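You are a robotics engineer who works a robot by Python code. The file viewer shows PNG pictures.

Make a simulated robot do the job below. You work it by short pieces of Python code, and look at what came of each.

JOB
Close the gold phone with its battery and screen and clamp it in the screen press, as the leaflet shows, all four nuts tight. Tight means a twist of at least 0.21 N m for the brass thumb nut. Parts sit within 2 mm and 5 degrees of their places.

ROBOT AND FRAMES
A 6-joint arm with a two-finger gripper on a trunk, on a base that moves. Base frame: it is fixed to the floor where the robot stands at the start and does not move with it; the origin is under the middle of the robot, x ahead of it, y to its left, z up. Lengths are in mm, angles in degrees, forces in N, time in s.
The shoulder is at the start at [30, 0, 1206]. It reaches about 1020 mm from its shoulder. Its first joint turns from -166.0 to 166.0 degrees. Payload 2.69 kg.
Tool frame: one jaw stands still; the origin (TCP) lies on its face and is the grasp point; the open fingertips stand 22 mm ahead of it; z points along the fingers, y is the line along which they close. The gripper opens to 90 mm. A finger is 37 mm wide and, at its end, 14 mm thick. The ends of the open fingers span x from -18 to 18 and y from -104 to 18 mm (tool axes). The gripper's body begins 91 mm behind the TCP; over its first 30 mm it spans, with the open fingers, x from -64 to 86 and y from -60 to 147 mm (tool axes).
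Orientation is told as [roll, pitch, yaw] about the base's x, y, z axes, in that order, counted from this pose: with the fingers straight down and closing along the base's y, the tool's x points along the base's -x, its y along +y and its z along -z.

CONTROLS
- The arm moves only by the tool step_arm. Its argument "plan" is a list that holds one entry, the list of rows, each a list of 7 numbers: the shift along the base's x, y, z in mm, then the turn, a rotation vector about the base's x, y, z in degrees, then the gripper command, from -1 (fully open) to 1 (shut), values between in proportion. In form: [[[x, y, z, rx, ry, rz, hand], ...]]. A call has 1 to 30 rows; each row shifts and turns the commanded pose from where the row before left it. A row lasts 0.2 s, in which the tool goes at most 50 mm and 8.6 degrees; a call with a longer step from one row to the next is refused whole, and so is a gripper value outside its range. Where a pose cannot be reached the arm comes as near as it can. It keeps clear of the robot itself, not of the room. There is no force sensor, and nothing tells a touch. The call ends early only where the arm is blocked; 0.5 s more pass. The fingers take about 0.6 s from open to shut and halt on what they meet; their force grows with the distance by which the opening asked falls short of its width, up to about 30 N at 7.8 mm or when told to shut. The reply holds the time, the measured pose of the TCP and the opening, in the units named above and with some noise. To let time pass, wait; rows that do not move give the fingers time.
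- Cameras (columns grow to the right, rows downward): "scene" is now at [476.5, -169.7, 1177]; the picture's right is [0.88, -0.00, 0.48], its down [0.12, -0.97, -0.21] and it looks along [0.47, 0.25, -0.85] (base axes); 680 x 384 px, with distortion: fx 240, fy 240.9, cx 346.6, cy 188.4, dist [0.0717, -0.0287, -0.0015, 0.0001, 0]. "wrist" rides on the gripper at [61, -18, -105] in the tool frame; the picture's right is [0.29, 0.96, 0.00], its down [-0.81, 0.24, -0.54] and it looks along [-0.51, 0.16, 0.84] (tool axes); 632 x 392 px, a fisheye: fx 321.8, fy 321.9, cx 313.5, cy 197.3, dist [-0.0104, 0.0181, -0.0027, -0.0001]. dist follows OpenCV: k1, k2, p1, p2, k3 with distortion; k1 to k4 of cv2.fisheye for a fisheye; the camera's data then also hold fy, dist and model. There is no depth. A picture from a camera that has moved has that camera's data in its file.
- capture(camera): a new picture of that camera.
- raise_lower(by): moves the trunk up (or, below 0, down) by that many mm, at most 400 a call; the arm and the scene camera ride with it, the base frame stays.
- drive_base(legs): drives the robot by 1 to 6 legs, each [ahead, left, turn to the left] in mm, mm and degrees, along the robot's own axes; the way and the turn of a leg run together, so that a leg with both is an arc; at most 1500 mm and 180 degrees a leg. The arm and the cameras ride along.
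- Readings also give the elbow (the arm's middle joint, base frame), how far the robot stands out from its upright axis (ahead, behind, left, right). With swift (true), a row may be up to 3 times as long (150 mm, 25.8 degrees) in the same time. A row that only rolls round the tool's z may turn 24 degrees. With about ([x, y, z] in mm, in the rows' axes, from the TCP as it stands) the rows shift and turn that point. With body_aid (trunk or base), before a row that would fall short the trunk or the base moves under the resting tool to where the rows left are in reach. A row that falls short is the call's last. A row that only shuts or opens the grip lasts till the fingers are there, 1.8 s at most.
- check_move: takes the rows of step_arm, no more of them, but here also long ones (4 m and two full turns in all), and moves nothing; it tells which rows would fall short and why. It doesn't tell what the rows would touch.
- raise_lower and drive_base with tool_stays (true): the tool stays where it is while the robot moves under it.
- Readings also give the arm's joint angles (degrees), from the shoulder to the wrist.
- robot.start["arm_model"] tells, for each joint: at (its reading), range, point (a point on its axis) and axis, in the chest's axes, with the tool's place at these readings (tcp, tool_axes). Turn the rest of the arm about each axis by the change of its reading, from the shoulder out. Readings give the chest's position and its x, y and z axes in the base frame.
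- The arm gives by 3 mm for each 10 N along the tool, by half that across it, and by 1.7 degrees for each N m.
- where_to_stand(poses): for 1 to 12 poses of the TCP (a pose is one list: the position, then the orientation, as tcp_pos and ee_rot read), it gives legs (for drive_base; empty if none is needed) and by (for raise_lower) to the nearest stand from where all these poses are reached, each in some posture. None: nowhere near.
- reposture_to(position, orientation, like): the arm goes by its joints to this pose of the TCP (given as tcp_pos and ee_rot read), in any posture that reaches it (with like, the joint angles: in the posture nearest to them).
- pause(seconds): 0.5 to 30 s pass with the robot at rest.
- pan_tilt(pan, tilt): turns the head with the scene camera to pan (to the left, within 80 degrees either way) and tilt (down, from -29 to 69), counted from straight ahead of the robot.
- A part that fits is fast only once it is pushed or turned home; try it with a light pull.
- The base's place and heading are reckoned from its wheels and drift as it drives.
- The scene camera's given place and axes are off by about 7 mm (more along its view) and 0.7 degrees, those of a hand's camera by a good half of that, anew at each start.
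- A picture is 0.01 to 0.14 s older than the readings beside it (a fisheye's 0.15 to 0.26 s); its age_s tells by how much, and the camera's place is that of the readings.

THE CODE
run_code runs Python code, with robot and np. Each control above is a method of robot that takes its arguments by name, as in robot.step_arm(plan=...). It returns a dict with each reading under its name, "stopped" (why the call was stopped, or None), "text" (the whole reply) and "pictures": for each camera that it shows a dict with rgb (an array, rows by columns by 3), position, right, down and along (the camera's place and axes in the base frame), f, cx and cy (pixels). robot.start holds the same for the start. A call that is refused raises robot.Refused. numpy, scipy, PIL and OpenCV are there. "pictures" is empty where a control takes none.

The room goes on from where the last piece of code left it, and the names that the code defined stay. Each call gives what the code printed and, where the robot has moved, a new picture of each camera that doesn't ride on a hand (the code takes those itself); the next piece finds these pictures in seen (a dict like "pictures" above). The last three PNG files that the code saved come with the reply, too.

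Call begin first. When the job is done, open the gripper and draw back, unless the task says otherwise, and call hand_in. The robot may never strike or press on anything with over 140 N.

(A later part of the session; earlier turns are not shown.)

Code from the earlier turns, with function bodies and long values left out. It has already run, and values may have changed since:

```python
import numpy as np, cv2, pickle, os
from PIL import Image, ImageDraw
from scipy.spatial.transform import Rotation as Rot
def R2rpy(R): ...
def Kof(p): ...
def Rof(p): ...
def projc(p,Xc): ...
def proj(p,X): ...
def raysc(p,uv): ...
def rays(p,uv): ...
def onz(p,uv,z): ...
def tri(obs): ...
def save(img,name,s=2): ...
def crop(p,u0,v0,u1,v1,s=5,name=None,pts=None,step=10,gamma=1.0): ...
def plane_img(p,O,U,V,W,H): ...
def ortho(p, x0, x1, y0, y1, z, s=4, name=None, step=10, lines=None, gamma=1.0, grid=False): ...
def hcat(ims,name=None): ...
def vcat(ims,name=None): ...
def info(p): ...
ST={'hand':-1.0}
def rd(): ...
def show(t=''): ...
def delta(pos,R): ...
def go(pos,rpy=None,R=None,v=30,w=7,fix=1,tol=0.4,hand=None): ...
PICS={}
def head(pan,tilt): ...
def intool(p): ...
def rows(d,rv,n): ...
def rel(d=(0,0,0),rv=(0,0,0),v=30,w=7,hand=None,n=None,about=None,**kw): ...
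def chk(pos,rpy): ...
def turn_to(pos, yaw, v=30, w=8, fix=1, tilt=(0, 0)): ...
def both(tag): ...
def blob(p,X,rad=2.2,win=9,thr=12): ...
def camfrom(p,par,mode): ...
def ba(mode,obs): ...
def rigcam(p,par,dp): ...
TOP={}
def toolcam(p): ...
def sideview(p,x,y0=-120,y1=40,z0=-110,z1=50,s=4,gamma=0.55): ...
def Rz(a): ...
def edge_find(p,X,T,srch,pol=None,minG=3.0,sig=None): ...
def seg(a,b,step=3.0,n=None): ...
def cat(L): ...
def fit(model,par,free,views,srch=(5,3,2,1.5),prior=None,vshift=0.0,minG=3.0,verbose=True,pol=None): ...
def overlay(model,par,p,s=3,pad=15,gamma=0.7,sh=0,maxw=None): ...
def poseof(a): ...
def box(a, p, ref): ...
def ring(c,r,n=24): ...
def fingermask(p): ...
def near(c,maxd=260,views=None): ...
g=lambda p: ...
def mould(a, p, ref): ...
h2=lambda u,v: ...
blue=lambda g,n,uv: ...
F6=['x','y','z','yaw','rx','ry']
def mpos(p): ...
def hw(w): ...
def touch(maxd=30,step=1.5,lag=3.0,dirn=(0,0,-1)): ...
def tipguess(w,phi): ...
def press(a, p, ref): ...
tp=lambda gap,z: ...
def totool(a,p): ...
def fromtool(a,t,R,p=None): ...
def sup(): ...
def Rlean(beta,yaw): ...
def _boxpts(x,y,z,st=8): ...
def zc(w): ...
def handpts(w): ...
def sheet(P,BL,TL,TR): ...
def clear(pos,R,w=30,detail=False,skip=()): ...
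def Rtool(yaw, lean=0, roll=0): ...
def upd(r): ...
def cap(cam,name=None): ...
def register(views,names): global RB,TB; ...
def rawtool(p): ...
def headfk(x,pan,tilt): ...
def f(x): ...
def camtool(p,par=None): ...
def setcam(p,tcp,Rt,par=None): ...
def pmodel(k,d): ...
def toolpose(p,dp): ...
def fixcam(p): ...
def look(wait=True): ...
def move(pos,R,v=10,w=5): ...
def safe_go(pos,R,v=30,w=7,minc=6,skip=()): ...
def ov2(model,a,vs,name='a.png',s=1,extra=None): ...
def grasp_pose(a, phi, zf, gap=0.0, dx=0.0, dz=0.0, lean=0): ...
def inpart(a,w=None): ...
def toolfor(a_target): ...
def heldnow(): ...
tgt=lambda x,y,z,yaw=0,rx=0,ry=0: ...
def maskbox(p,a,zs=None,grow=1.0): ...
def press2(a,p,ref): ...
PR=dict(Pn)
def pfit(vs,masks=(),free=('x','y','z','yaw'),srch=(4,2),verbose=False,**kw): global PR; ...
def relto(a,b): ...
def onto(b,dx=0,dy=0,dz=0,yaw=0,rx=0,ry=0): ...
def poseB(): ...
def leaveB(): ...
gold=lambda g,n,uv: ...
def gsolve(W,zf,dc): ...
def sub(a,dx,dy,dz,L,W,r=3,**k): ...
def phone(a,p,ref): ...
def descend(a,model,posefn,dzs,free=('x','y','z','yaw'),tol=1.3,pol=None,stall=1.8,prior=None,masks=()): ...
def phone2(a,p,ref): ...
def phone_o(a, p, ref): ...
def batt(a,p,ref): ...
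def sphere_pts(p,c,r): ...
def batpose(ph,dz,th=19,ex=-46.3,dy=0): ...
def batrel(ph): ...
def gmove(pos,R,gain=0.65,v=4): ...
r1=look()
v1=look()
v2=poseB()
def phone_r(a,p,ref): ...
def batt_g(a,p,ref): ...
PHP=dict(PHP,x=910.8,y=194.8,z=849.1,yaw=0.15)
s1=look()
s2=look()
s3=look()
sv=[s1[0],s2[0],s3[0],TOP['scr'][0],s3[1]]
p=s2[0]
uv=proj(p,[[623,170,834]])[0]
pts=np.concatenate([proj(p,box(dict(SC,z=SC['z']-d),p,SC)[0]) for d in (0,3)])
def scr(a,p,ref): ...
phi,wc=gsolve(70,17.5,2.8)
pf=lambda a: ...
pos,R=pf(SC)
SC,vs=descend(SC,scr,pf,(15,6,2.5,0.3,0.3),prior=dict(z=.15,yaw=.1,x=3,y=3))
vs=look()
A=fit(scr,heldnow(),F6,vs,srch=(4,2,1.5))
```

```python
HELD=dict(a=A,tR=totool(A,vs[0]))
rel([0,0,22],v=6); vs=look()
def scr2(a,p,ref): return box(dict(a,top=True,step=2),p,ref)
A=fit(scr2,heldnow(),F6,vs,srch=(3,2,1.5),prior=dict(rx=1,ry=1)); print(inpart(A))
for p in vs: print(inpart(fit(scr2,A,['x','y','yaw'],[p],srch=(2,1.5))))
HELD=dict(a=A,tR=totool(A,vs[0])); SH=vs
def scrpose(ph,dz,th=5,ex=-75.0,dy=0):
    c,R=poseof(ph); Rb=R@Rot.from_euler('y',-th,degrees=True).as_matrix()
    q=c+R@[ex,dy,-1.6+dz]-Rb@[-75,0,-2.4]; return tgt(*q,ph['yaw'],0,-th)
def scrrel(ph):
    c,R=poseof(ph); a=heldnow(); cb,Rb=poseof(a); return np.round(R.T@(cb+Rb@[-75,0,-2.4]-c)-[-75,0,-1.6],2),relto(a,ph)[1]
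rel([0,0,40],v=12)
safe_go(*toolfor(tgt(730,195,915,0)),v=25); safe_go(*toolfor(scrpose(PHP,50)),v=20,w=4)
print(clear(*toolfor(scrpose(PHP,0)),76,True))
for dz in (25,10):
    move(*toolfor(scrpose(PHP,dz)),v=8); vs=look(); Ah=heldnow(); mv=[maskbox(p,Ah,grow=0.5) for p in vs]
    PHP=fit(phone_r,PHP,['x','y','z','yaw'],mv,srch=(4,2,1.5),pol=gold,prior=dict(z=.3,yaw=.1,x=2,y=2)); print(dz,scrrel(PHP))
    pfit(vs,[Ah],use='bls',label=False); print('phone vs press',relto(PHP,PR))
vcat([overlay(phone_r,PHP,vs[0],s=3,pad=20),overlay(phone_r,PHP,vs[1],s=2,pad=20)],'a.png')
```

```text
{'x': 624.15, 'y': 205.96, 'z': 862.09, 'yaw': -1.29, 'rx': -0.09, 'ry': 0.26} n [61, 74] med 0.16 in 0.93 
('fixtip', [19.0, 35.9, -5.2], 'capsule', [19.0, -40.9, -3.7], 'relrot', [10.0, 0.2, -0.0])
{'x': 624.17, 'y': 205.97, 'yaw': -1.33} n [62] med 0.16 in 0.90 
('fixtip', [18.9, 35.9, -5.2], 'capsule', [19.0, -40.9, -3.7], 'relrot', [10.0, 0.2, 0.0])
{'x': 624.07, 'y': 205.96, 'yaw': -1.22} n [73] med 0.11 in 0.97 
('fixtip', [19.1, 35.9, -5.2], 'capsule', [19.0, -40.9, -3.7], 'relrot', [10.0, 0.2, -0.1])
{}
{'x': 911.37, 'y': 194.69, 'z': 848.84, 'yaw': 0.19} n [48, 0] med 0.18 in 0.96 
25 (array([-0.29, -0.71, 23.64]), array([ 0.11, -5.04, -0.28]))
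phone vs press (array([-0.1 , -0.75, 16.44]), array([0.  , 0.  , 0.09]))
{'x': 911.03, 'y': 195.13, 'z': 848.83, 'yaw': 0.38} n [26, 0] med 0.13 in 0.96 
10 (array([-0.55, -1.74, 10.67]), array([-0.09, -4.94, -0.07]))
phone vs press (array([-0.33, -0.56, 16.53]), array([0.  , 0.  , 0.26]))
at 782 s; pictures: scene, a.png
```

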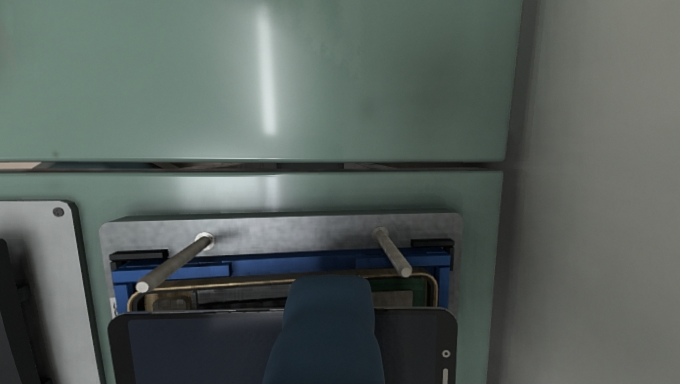

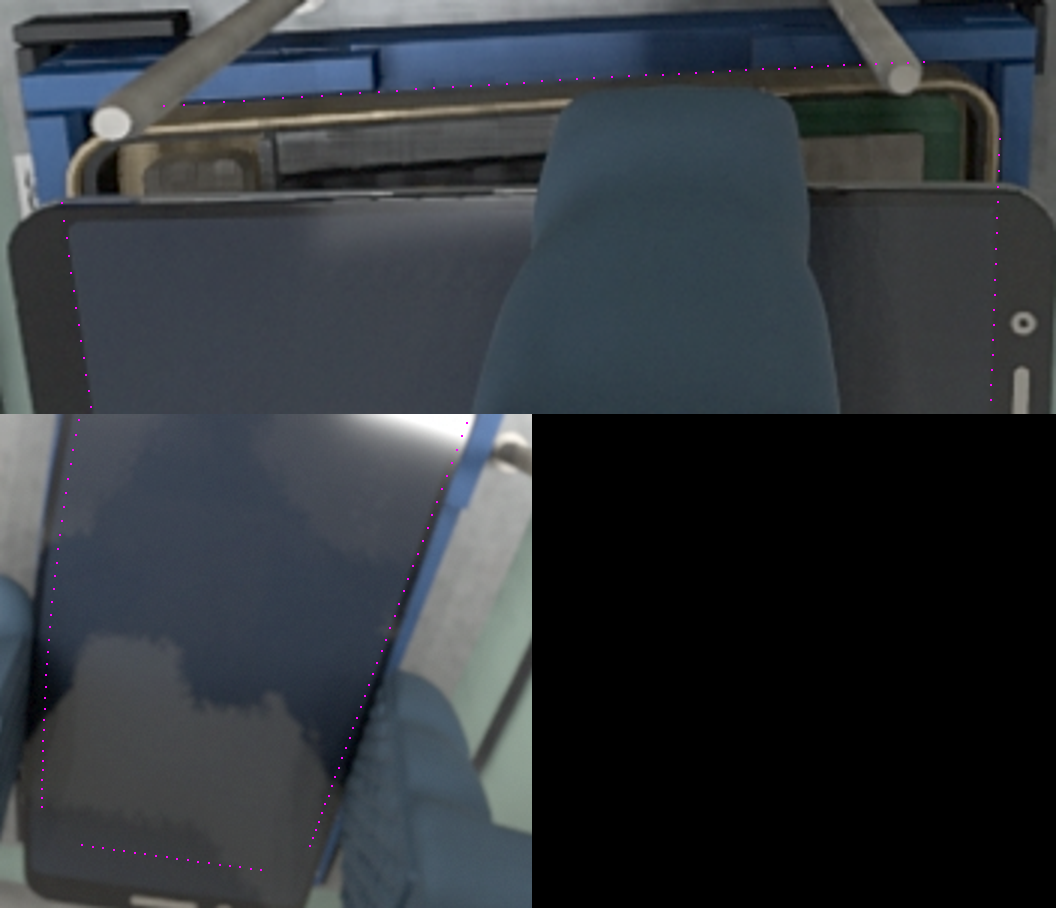

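```python
src12=r'''
STUDS=((-1,1),(-1,-1),(1,1),(1,-1))
def press3(a,p,ref):
    c,R=poseof(a); out=[]
    for i,(sx,sy) in enumerate(STUDS):
        if i not in a.get('studs',(0,1,2,3)): continue
        X,T=ring([sx*a['sx'],sy*a['sy'],a['sh']],a['tr'],16); out.append((X@R.T+c,T@R.T))
    if a.get('use'): out.append(press(a,p,ref))
    return cat(out)
def pfit(vs,masks=(),free=('x','y','z','yaw'),srch=(4,2,1.5),verbose=False,**kw):
    global PR
    mv=vs
    for m in masks: mv=[maskbox(p,m) for p in mv]
    PR=fit(press3,dict(PR,**kw),list(free),mv,srch=srch,verbose=verbose,prior=dict(z=0.7,yaw=0.1,x=3,y=3))
    return PR
'''
open('lib12.py','w').write(src12); exec(src12)
uvs=[(143,287),(406,272)]
for uv,(sx,sy) in zip(uvs,((-1,1),(1,1))):
    d=rays(vs[0],[uv])[0]; s0=poseof(PR)[0]+[sx*48,sy*53,0]; t=((s0-vs[0]['position'])[:2]@d[:2])/(d[:2]@d[:2]); print(vs[0]['position']+t*d-s0)
PRt=dict(PR,sh=43.5,tr=2.3,use='s',sr=2.9)
T1=fit(press3,PRt,['x','y','z','sh','tr','sr'],[v2[0],v1[0],v1[1],vs[0],r1[0],r1[1]],srch=(3,2,1.5),vshift=.6,verbose=2,prior=dict(z=.1))
hcat([overlay(press3,T1,v2[0],s=3,pad=10,sh=T1['_sh'][0]),overlay(press3,dict(T1,studs=(0,)),vs[0],s=6,pad=10,sh=T1['_sh'][3])],'a.png')
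```

```text
[ 0.18 -0.24 45.35]
[ 0.07  0.05 45.43]
{'x': 911.39, 'y': 195.65, 'z': 832.3, 'sr': 2.95, 'sh': 45.89, 'tr': 1.98} n [135, 108, 68, 72, 70, 30] med 0.18 in 0.92 shift [[-0.6, -0.1, 0.0], [0.4, -0.3, 0.3], [0.1, 0.2, 0.2], [0.0, 0.1, -0.2], [-0.0, -0.2, -0.2], [-0.2, 0.5, -1.6]]
at 782 s; pictures: a.png
```

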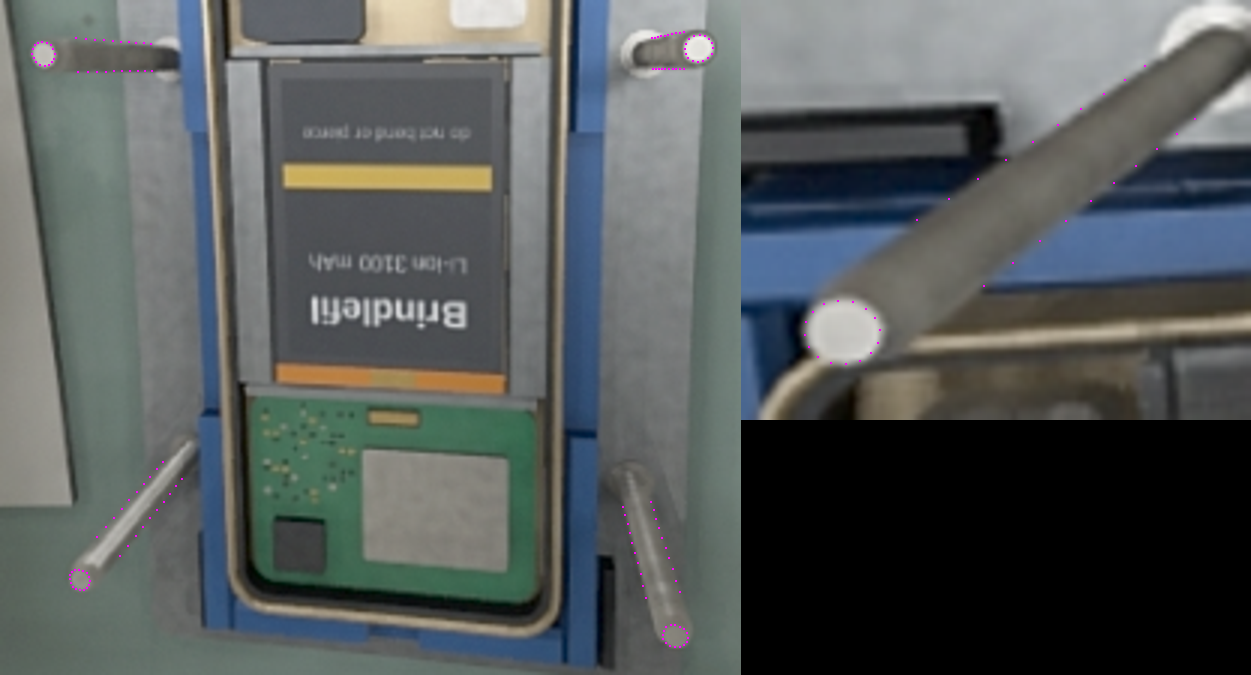

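```python
PR=dict(PR,sh=45.6,tr=2.0,sr=2.95,use='s',label=False)
offs=[]
for vv in ([v2[0],v2[1]],[v1[0],v1[1]]):
    Pq=fit(press3,PR,['x','y','z','yaw'],vv,srch=(4,2,1.5))
    Hq=fit(phone_r,dict(PHP,z=Pq['z']+16.5),['x','y','z','yaw'],vv,srch=(4,2,1.5),pol=gold,prior=dict(z=.3)); print(relto(Hq,Pq)); offs.append(relto(Hq,Pq))
def phone_from_press(): return dict(PHP,**onto(PR,*OFF[:3],yaw=OFF[3]))
OFF=[-0.2,-0.6,16.5,0.12]
for dz in (7,4.5,3.5):
    gmove(*toolfor(scrpose(PHP,dz)),gain=0.8); vs=look(); Ah=heldnow()
    pfit(vs,[Ah],use='ls'); PHP=phone_from_press(); e_,r_=scrrel(PHP); print(dz,e_,r_,ST['w'])
vcat([overlay(press3,dict(PR,studs=(0,2)),vs[0],s=3,pad=20),overlay(press3,PR,vs[1],s=2,pad=20)],'a.png')
```

```text
{'x': 910.75, 'y': 195.67, 'z': 832.73, 'yaw': 0.12} n [135, 57] med 0.26 in 0.81 
{'x': 910.1, 'y': 194.98, 'z': 849.02, 'yaw': 0.35} n [124, 85] med 0.24 in 0.87 
(array([-0.65, -0.7 , 16.29]), array([0.  , 0.  , 0.23]))
{'x': 911.61, 'y': 195.64, 'z': 833.18, 'yaw': 0.24} n [108, 68] med 0.32 in 0.85 
{'x': 911.31, 'y': 194.59, 'z': 849.04, 'yaw': 0.41} n [87, 55] med 0.19 in 0.82 
(array([-0.31, -1.05, 15.86]), array([0.  , 0.  , 0.17]))
7 [-0.77 -0.16  6.94] [-0.19 -4.94  0.13] 68.4
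4.5 [ 0.31 -0.55  4.34] [-0.19 -4.94  0.13] 68.4
3.5 [0.45 0.06 3.61] [ 0.21 -4.74  0.07] 68.4
at 784 s; pictures: scene, a.png
```

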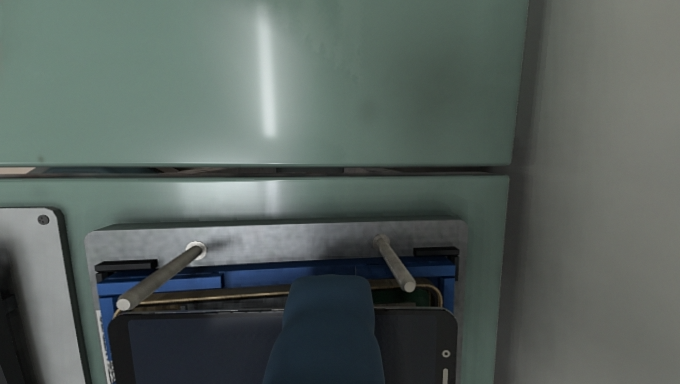

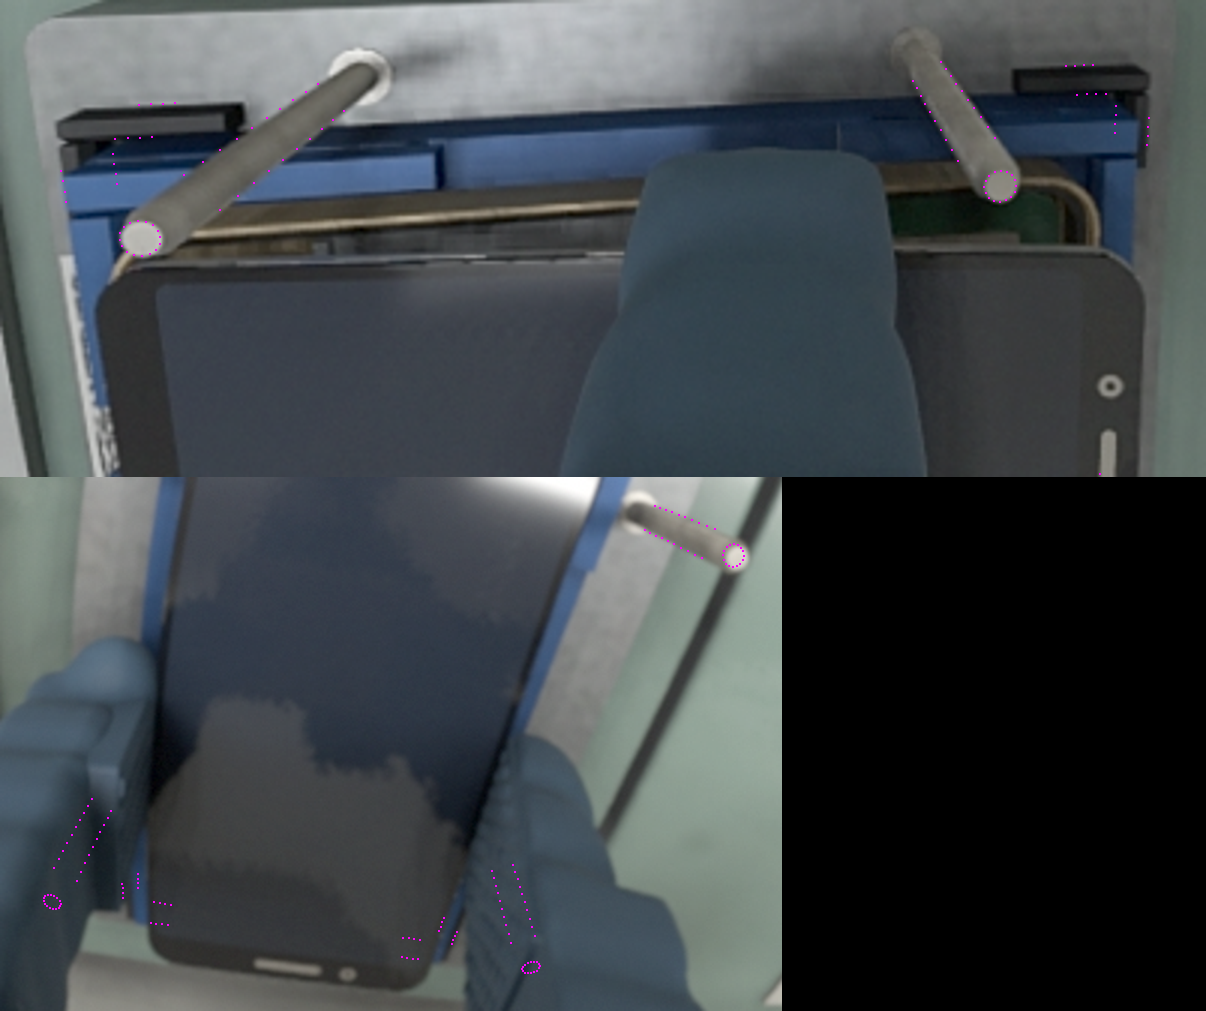

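```python
OFF=[-0.4,-0.75,16.3,0.2]; PHP=phone_from_press()
for dz in (3.0,1.6,0.4):
    gmove(*toolfor(scrpose(PHP,dz)),gain=0.6); vs=look(); Ah=heldnow()
    pfit(vs,[Ah],use='s'); PHP=phone_from_press(); e_,r_=scrrel(PHP); print(dz,e_,r_,ST['w'])
A2=fit(scr2,heldnow(),F6,vs,srch=(2,1.5),prior=dict(rx=1,ry=1)); print(inpart(A2))
vcat([crop(vs[0],85,270,470,384,s=3,gamma=.6),hcat([crop(vs[0],85,285,185,384,s=5,gamma=.6),crop(vs[1],120,0,420,280,s=2,gamma=.6)])],'a.png')
```

```text
3.0 [0.6  0.41 3.86] [ 0.21 -4.74 -0.01] 68.4
1.6 [-0.3   0.42  0.02] [-0.19 -5.24 -0.35] 68.4
0.4 [-0.36  0.42  0.07] [-0.19 -5.24 -0.35] 68.4
{'x': 910.35, 'y': 195.19, 'z': 857.5, 'yaw': 0.37, 'rx': -0.47, 'ry': -5.24} n [61, 68] med 0.15 in 0.91 
('fixtip', [19.1, 35.9, -5.1], 'capsule', [19.0, -41.0, -4.0], 'relrot', [10.3, 0.2, -0.1])
at 787 s; pictures: scene, a.png
```

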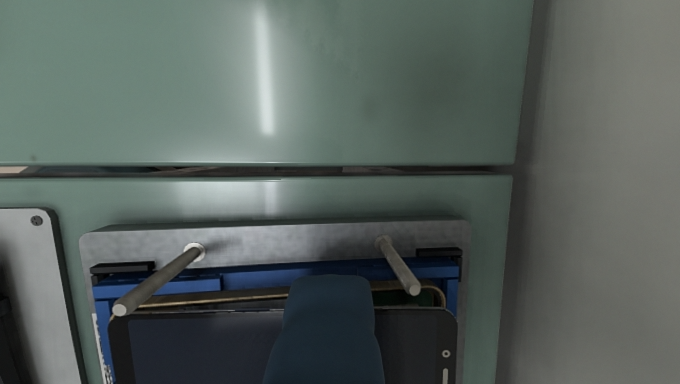

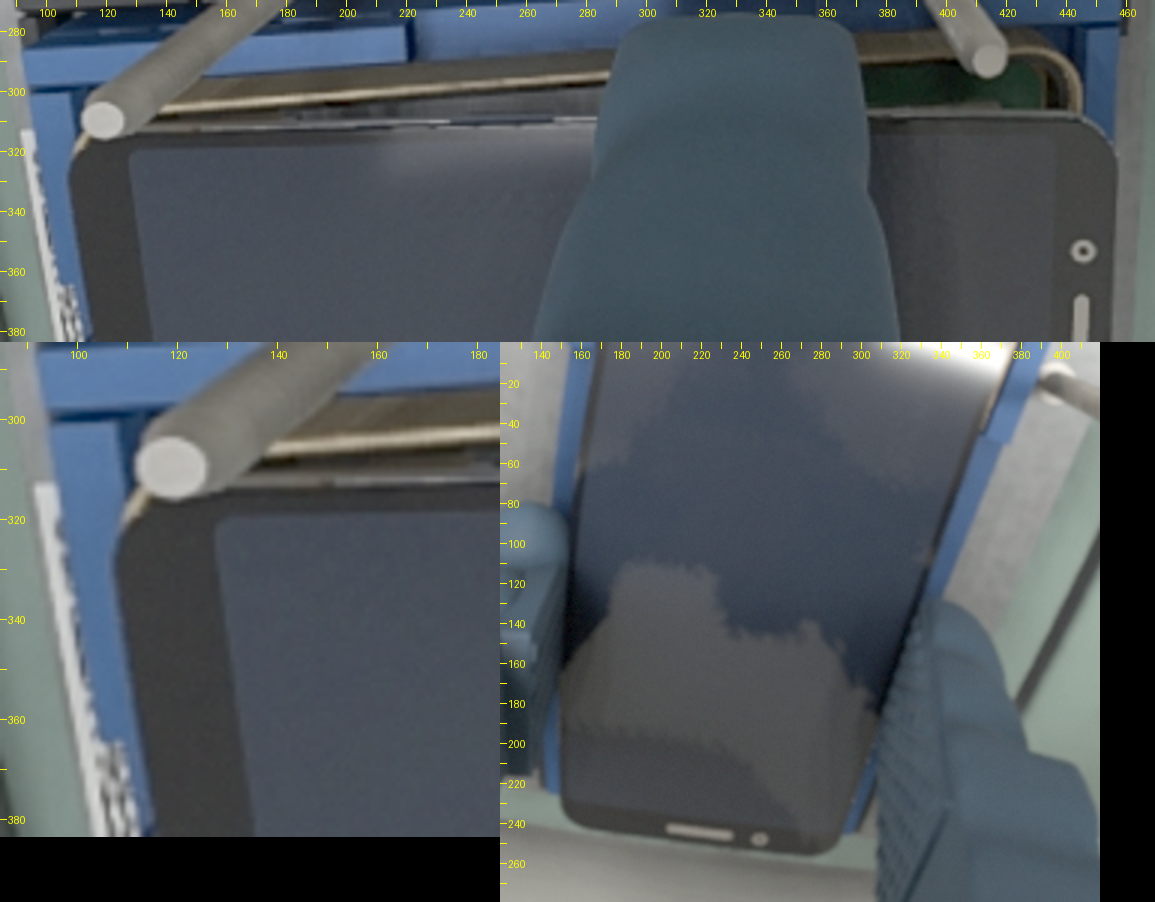

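```python
def rrect(a,L,W,r,z,n=12):
    c,R=poseof(a); P=[]
    for k,(sx,sy) in enumerate(((1,1),(-1,1),(-1,-1),(1,-1))):
        for t in np.linspace(k*np.pi/2,(k+1)*np.pi/2,n): P.append([sx*(L/2-r)+r*np.cos(t),sy*(W/2-r)+r*np.sin(t),z])
    P=np.array(P+[P[0]]); Q=np.concatenate([np.linspace(P[i],P[i+1],max(1,int(np.linalg.norm(P[i+1]-P[i])/2)),endpoint=False) for i in range(len(P)-1)])
    return Q@R.T+c
def dots(p,box_,sets,s=6,gamma=.6):
    u0,v0,u1,v1=box_; I=crop(p,u0,v0,u1,v1,s=s,gamma=gamma); d=ImageDraw.Draw(I)
    for X,col in sets:
        for u,v in proj(p,X): x=(u-u0+.5)*s; y=(v-v0+.5)*s; d.ellipse([x-1,y-1,x+1,y+1],fill=col)
    return I
Ah=heldnow()
sets=[(rrect(PHP,154.2,74.5,10,0),(255,0,0)),(rrect(Ah,149.9,70,8,0),(0,255,0))]
vcat([hcat([dots(vs[0],(90,285,200,384),sets),dots(vs[0],(365,270,470,369),sets)]),dots(v1[0],(230,185,475,290),[(rrect(dict(PHP,x=911.31,y=194.59,z=849.04,yaw=.4),154.2,74.5,10,0),(255,0,0))],s=5)],'a.png')
print(vs[0]['position']-poseof(PHP)[0])
```

```text
[ 15.82 102.35 106.87]
at 787 s; pictures: a.png
```

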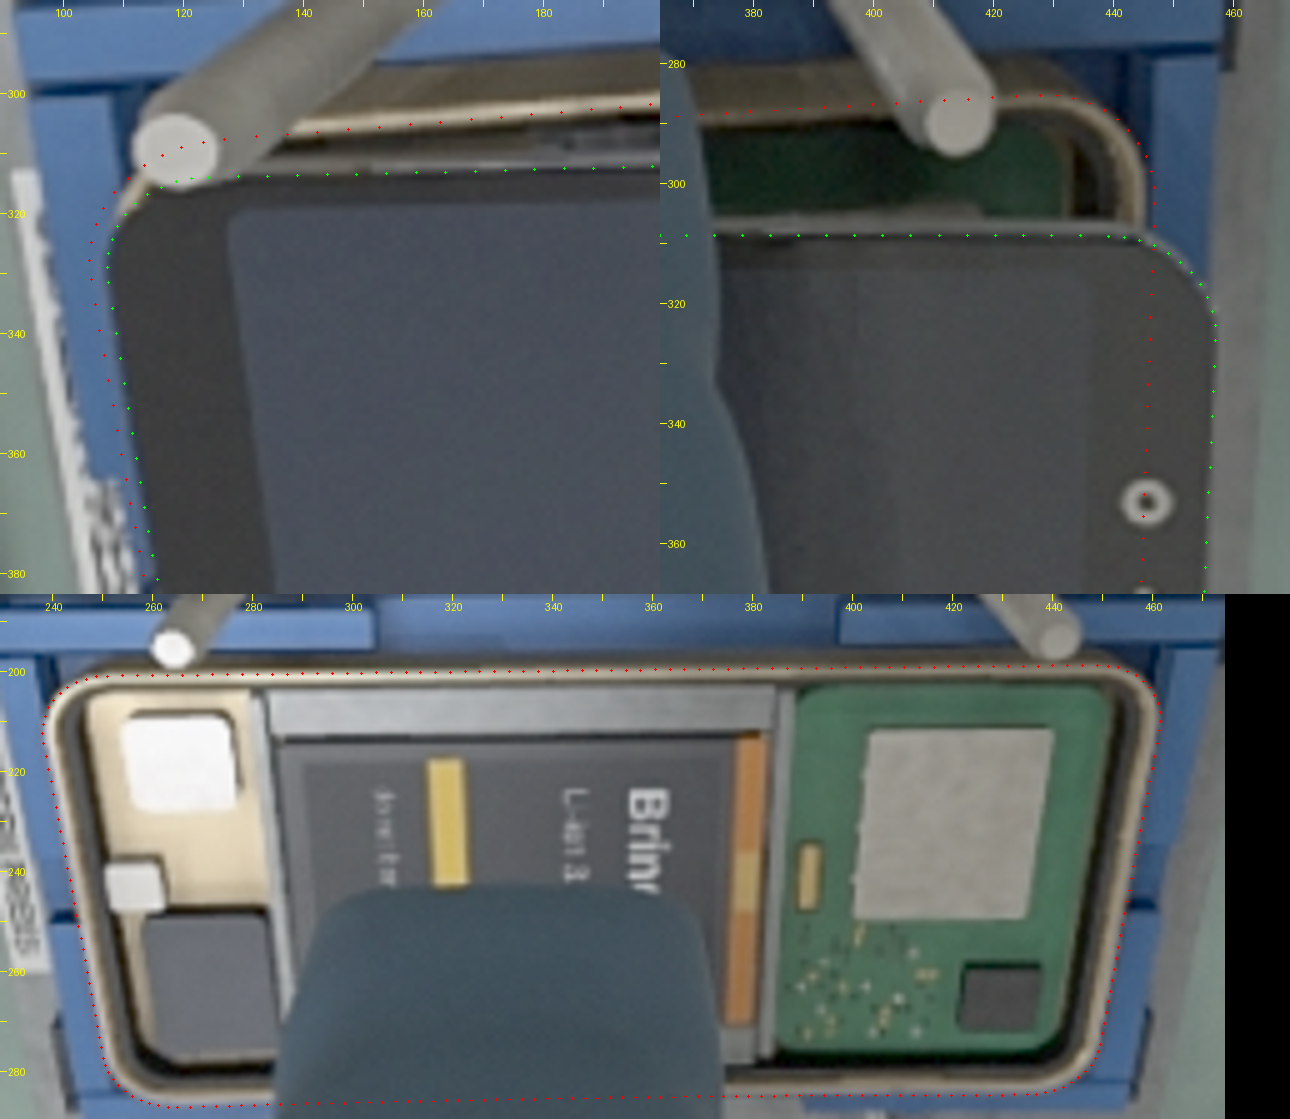

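```python
rel([0.4,-0.3,-1.1],[0,0,0.2],n=1); vs=look(); Ah=heldnow()
pfit(vs,[Ah],use='s'); PHP=phone_from_press(); print(scrrel(PHP))
A2=fit(scr2,heldnow(),F6,vs,srch=(2,1.5),prior=dict(rx=1,ry=1)); print(inpart(A2))
crop(vs[0],85,270,470,384,s=3,gamma=.6,name='a.png')
```

```text
(array([ 0.2 , -0.83,  0.36]), array([-0.09, -4.94,  0.25]))
{'x': 911.03, 'y': 194.44, 'z': 856.44, 'yaw': 0.47, 'rx': -0.52, 'ry': -4.89} n [61, 73] med 0.19 in 0.96 
('fixtip', [19.1, 35.9, -5.1], 'capsule', [19.0, -40.9, -4.1], 'relrot', [10.4, 0.2, -0.1])
at 788 s; pictures: scene, a.png
```

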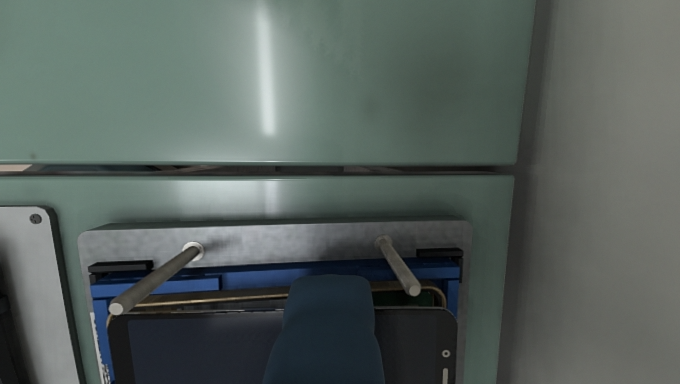

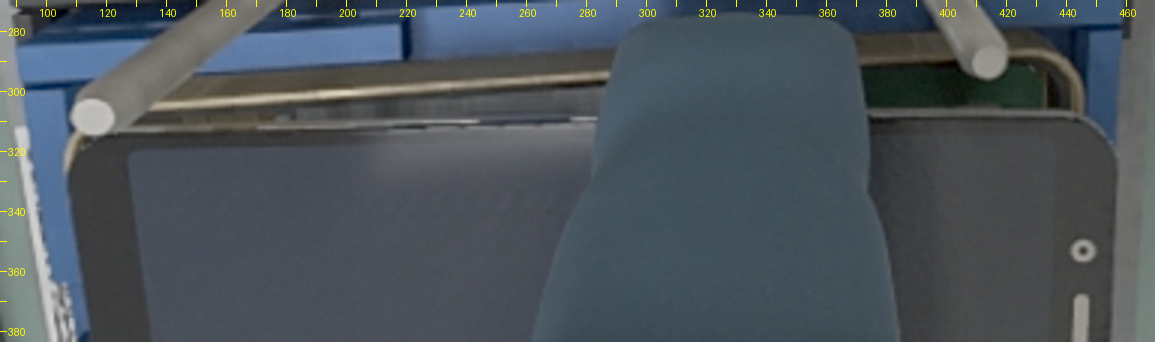

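```python
rel([0.0,0.55,-1.2],[0,0,-0.1],n=1); vs=look(); Ah=heldnow()
pfit(vs,[Ah],use='s'); PHP=phone_from_press(); print(scrrel(PHP))
A2=fit(scr2,heldnow(),F6,vs,srch=(2,1.5),prior=dict(rx=1,ry=1)); print(inpart(A2))
vcat([crop(vs[0],85,270,470,384,s=3,gamma=.6),crop(vs[1],120,0,420,280,s=2,gamma=.6)],'a.png')
```

```text
(array([ 0.74, -0.65, -1.07]), array([-0.39, -5.04,  0.06]))
{'x': 911.32, 'y': 194.79, 'z': 856.43, 'yaw': 0.68, 'rx': -1.01, 'ry': -4.79} n [61, 73] med 0.22 in 0.93 
('fixtip', [19.1, 35.9, -5.0], 'capsule', [19.0, -41.0, -4.3], 'relrot', [10.6, -0.0, -0.1])
at 789 s; pictures: scene, a.png
```

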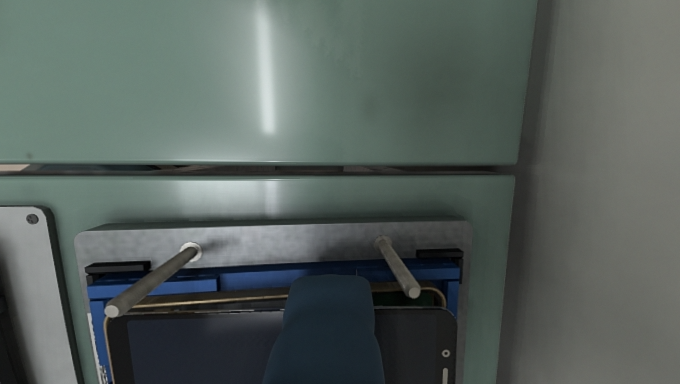

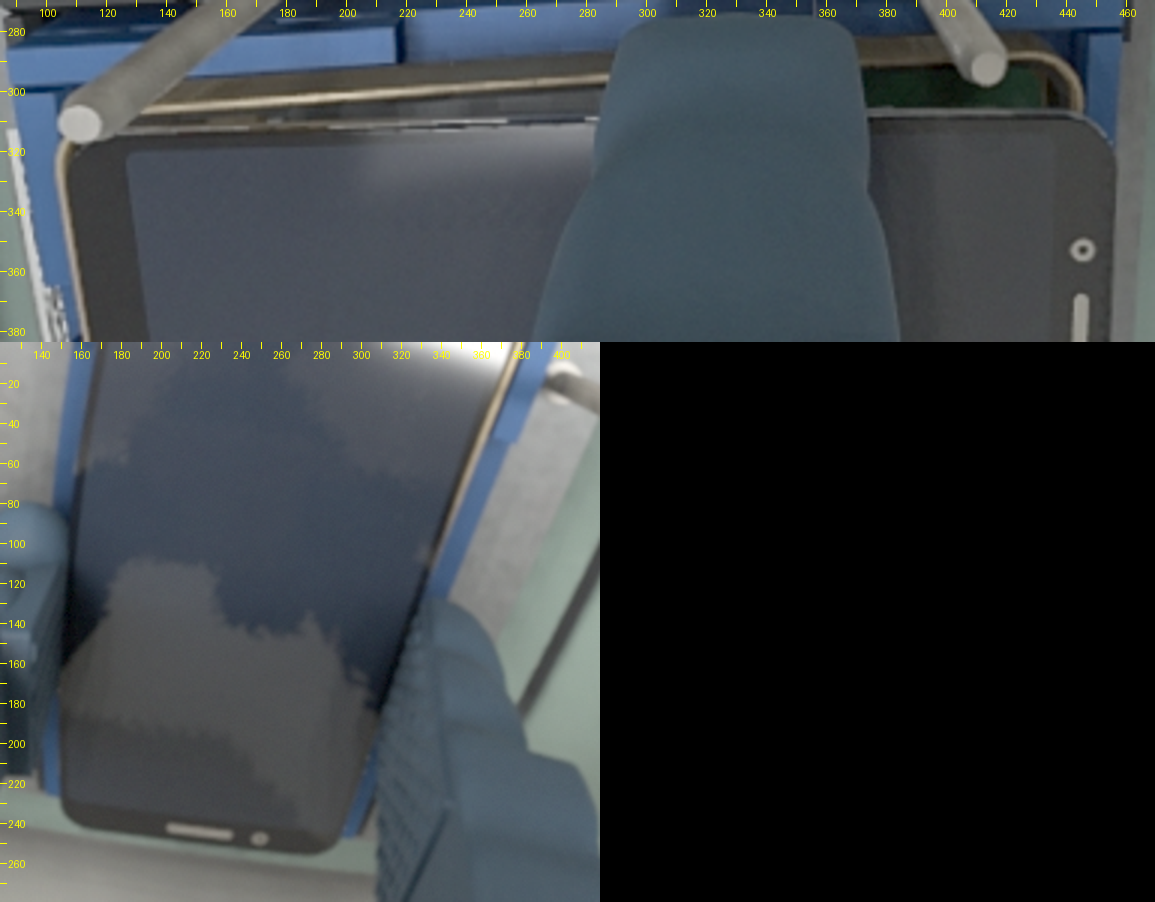

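```python
rel([-0.5,0.6,0],n=1); vs=look(); Ah=heldnow()
pfit(vs,[Ah],use='s'); PHP=phone_from_press(); print(scrrel(PHP))
A2=fit(scr2,heldnow(),F6,vs,srch=(2,1.5),prior=dict(rx=1,ry=1)); print(inpart(A2))
vcat([crop(vs[0],85,270,470,384,s=3,gamma=.6),crop(vs[1],120,0,420,130,s=4,gamma=.6)],'a.png')
```

```text
(array([ 0.14,  0.68, -0.99]), array([-0.39, -5.24,  0.07]))
{'x': 911.05, 'y': 196.03, 'z': 856.73, 'yaw': 0.86, 'rx': -1.02, 'ry': -4.99} n [61, 69] med 0.18 in 0.95 
('fixtip', [19.1, 35.9, -5.0], 'capsule', [19.0, -41.0, -4.4], 'relrot', [10.6, -0.0, -0.1])
at 790 s; pictures: scene, a.png
```

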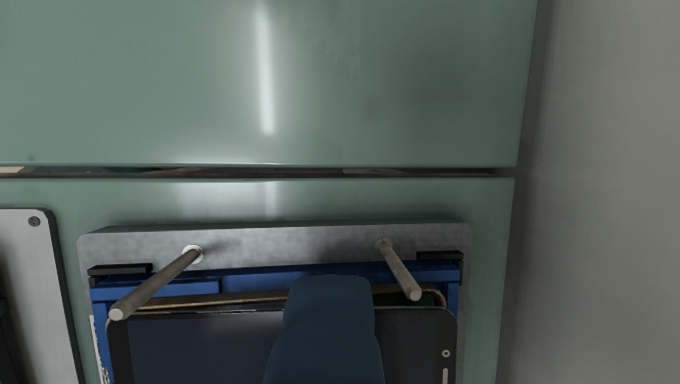

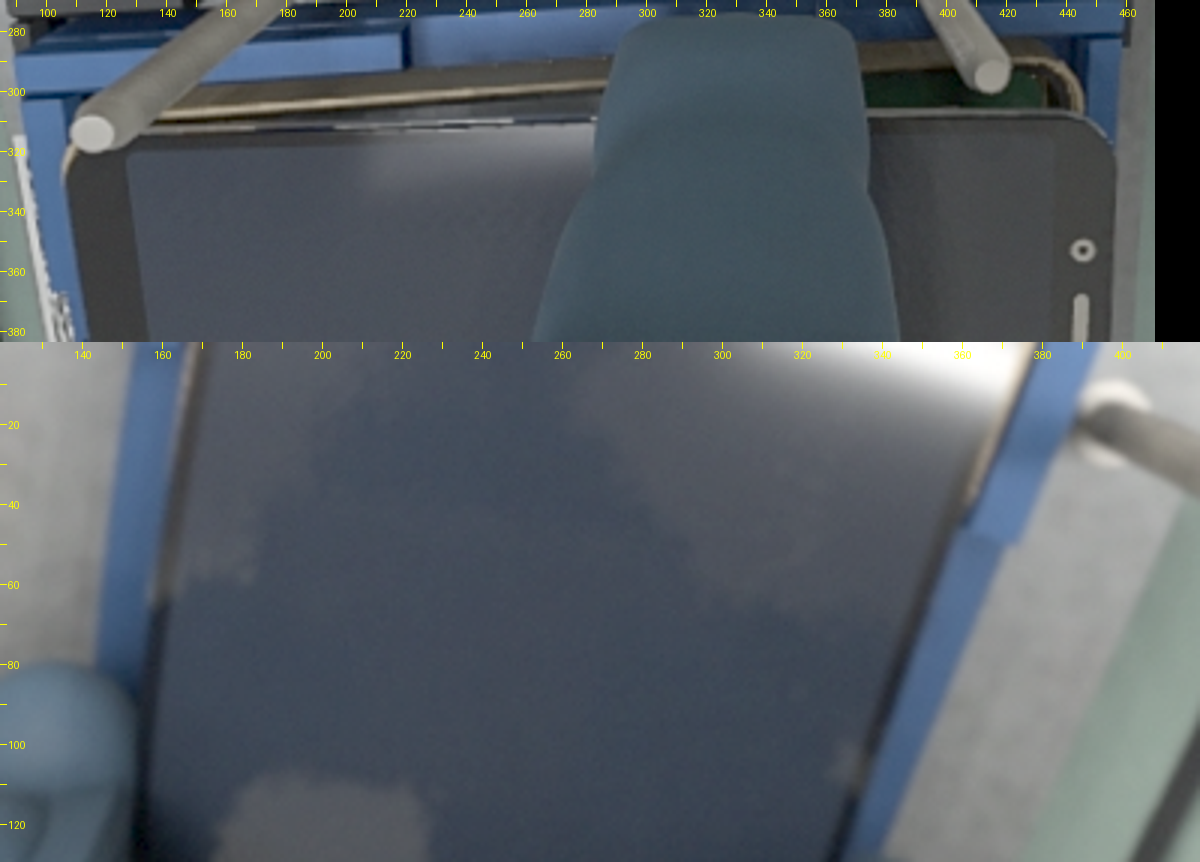

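```python
rel(hand=hw(75),n=4); show(); r1=look()
rel([0,1.0,6],v=3); rel([0,0,45],v=12)
safe_go([905,225,930],Rtool(0)); head(0,22); v1=look()
v2=poseB()
hcat([crop(v2[0],240,60,440,370,s=3,gamma=.6),vcat([crop(r1[0],85,250,470,384,s=2,gamma=.6),crop(r1[1],120,0,420,280,s=2,gamma=.6)])],'a.png')
```

```text
pos [927.86 228.71 873.09] rpy [10.   -5.    0.58] w 74.9 q [-12.6, 47.2, 0.0, 79.6, 12.1, 46.7, 3.7] t 791.1
at 803 s; pictures: scene, a.png
```

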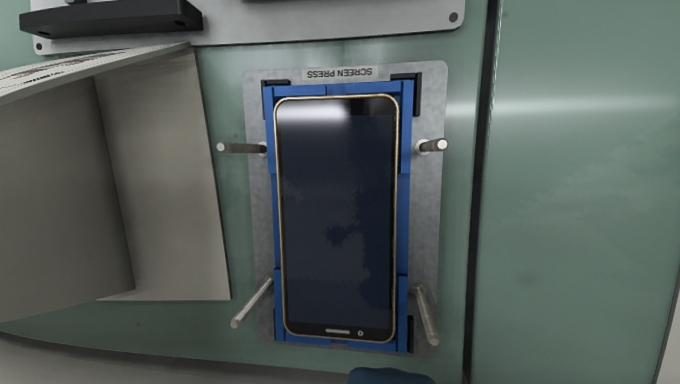

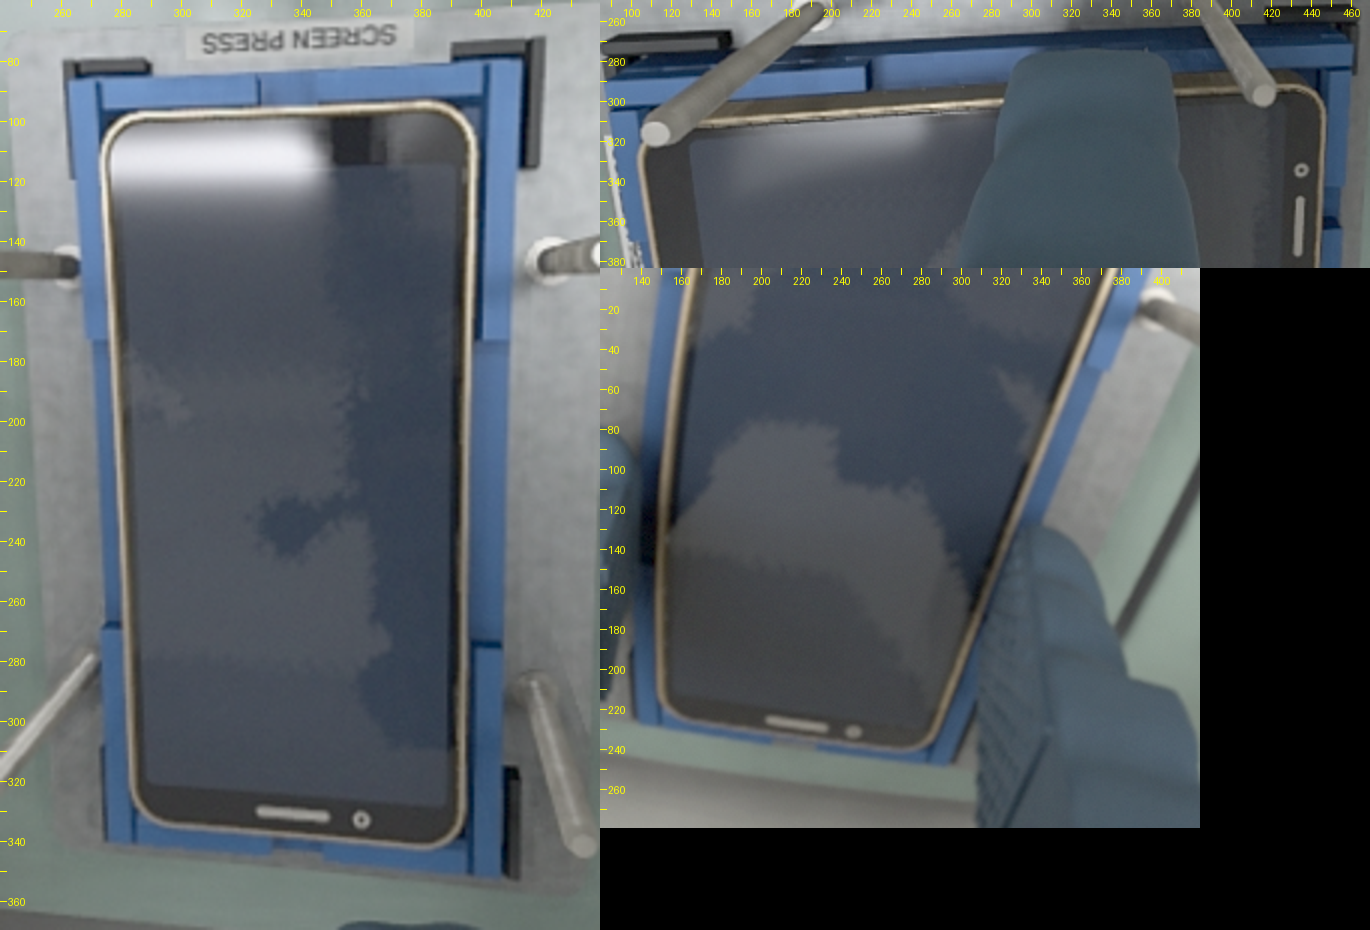

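```python
safe_go([900,235,935],Rtool(45)); head(0,18); safe_go([911,192,910],Rtool(0))
for u in (911,865,957):
    safe_go([u,190,905],Rtool(0)); look(); move([u,189,882],Rtool(0),v=8)
    ok=touch(maxd=18,step=1.5,lag=2.5); vs=look(); pfit(vs,[],use='s',studs=(0,1,2,3)); print(u,ok,'screen top',round(ST['pos'][2]-22,2),'over base',round(ST['pos'][2]-22-PR['z'],2))
    rel([0,0,10],v=4); rel([0,0,28],v=15)
safe_go([740,205,935],Rtool(0)); safe_go([680,-200,930],Rtool(0)); head(0,14)
safe_go([625,-440,890],Rtool(0)); p1=look()
safe_go([625,-545,885],Rtool(0)); head(0,8); p2=look()
vcat([Image.fromarray(p1[0]['rgb']),Image.fromarray(p2[0]['rgb'])],'a.png')
```

```text
911 True screen top 849.42 over base 17.13
865 True screen top 849.79 over base 17.2
957 True screen top 849.76 over base 16.43
at 848 s; pictures: scene, a.png
```

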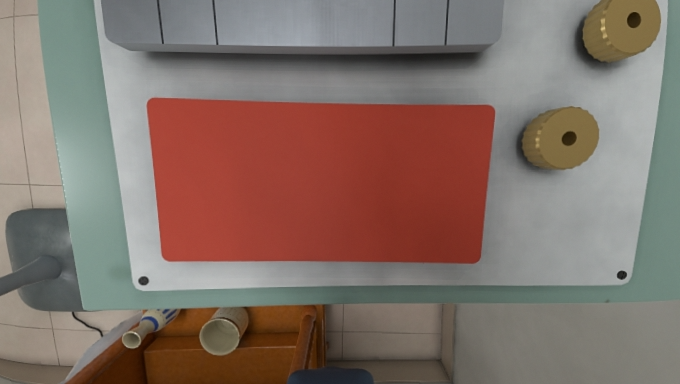

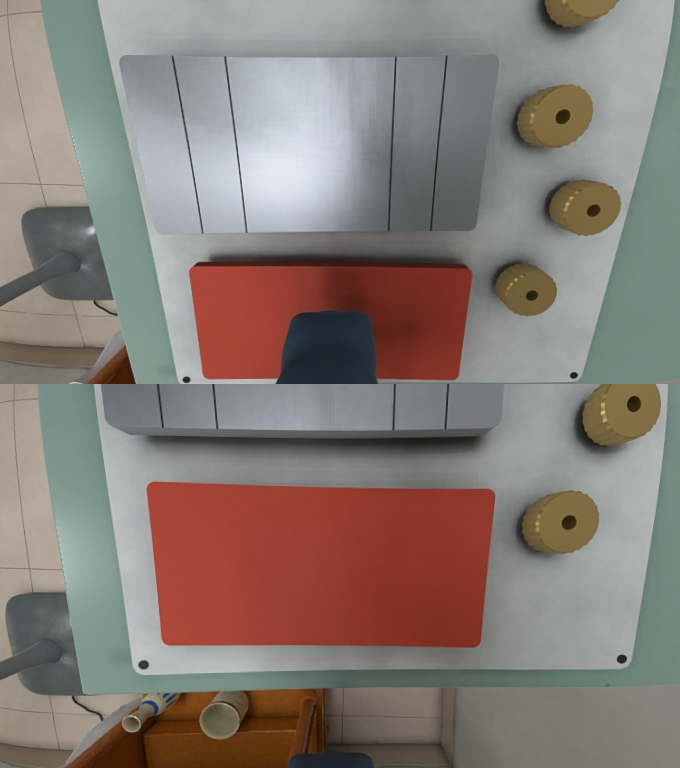

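```python
red=lambda g,n,uv: np.abs(g[...,0]-g[...,1])
PD=dict(x=623.5,y=-460.8,z=836.7,yaw=-1.3,rx=0,ry=0,L=155.8,W=76.2,h=5,r=6,top=False)
PD=fit(box,PD,['x','y','z','yaw','L','W','h'],[p1[0],p2[0],TOP['pad'][0],PICS['sc2'],PICS['sc4']],vshift=.3,srch=(3,2,1.5),verbose=2,pol=red)
PD=dict(PD,z=836.6)
phi,wc=gsolve(76,17.5,3.0); print(phi,wc)
pf=lambda a:grasp_pose(a,phi,17.5,gap=1.8)
rel([0,0,12]); rel(hand=hw(wc+6),n=4); head(0,18)
pos,R=pf(PD); safe_go(pos+[0,0,40],R); vs=look()
PD,vs=descend(PD,box,pf,(18,9,4,0.3,0.3),prior=dict(z=.2,yaw=.1,x=3,y=3),pol=red); print(PD['z'])
ov2(box,PD,vs)
```

```text
{'x': 623.48, 'y': -461.0, 'z': 836.79, 'yaw': -1.41, 'L': 155.35, 'W': 75.61, 'h': 3.95} n [109, 136, 136, 136, 136] med 0.09 in 0.95 shift [[0.1, 0.6, 0.2], [0.0, -0.1, 0.1], [-0.0, -0.0, -0.0], [-0.1, 0.0, -0.1], [-0.0, 0.3, -0.2]]
10.80520730143427 75.09083974382324
18 err [-0.59  0.81  0.21] fixtip [-0.6, 41.2, 13.8] capsule [-0.8, -49.1, 16.8] relrot [10.7, 0.1, -0.1] 81.2
9 err [ 0.37 -1.51  0.16] fixtip [0.4, 38.9, 4.7] capsule [0.2, -51.4, 7.7] relrot [10.7, 0.1, -0.1] 81.2
4 err [-1.23  1.07 -0.18] fixtip [-1.1, 41.5, -0.6] capsule [-1.2, -48.8, 2.2] relrot [10.8, -0.4, -0.1] 81.2
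0.3 err [1.15 0.03 0.04] fixtip [1.0, 40.5, -4.1] capsule [0.9, -49.8, -1.3] relrot [10.8, 0.3, -0.1] 81.2
0.3 err [-0.66 -0.68  0.14] fixtip [-0.6, 39.8, -4.0] capsule [0.0, -50.5, -1.3] relrot [10.9, -0.1, 0.4] 81.2
836.4358338499799
at 859 s; pictures: scene, a.png
```

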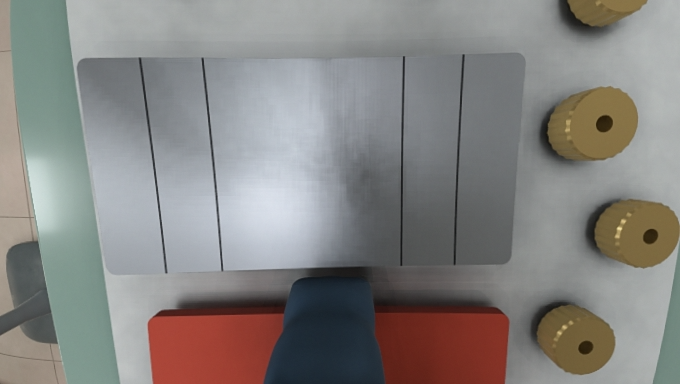

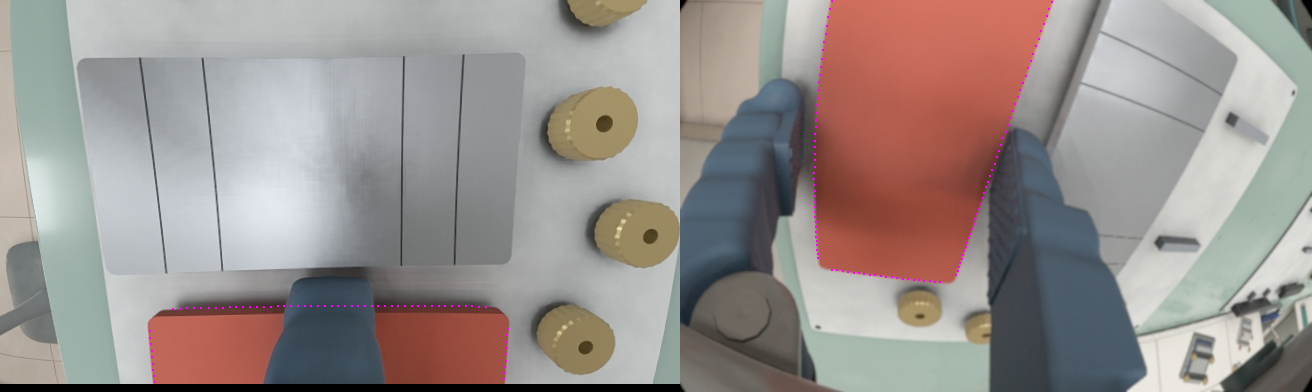

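```python
rel([0,-0.3,-0.7],n=1); show()
rel(hand=hw(70.5),n=4); show()
vs=look(); A=fit(box,dict(PD,y=PD['y']+1),['x','y','yaw'],vs,srch=(5,3,1.5),pol=red); print(inpart(A)); HELD=dict(a=A,tR=totool(A,vs[0]))
rel([0,0,8],v=2); rel([0,0,25],v=8); vs=look(); show()
A=fit(box,heldnow(),F6,vs,srch=(4,2,1.5),pol=red); print(inpart(A))
ov2(box,A,vs)
```

```text
pos [ 623.99 -425.28  853.79] rpy [10.9  -0.1  -0.92] w 81.2 q [55.7, 45.2, 0.0, 87.2, 7.7, 56.4, -59.7] t 858.9
 pos [ 623.84 -423.41  854.29] rpy [11.   -0.1  -0.82] w 74.5 q [55.7, 45.3, 0.0, 87.1, 7.7, 56.6, -59.6] t 860.3
{'x': 625.1, 'y': -459.71, 'yaw': -1.48} n [37, 30] med 0.35 in 0.67 
('fixtip', [-2.2, 39.5, -4.5], 'capsule', [-1.2, -43.7, -3.4], 'relrot', [11.0, -0.1, 0.7])
 pos [ 624.99 -424.83  885.96] rpy [11.1  -0.1  -0.82] w 74.5 q [55.6, 42.7, 0.0, 86.3, 7.4, 60.0, -59.0] t 863.2
{'x': 625.07, 'y': -459.37, 'z': 870.51, 'yaw': -1.3, 'rx': 0.99, 'ry': 0.49} n [45, 61] med 0.19 in 0.91 
('fixtip', [-0.8, 38.6, -6.8], 'capsule', [-0.1, -44.5, -4.5], 'relrot', [10.1, -0.6, 0.5])
at 863 s; pictures: scene, a.png
```

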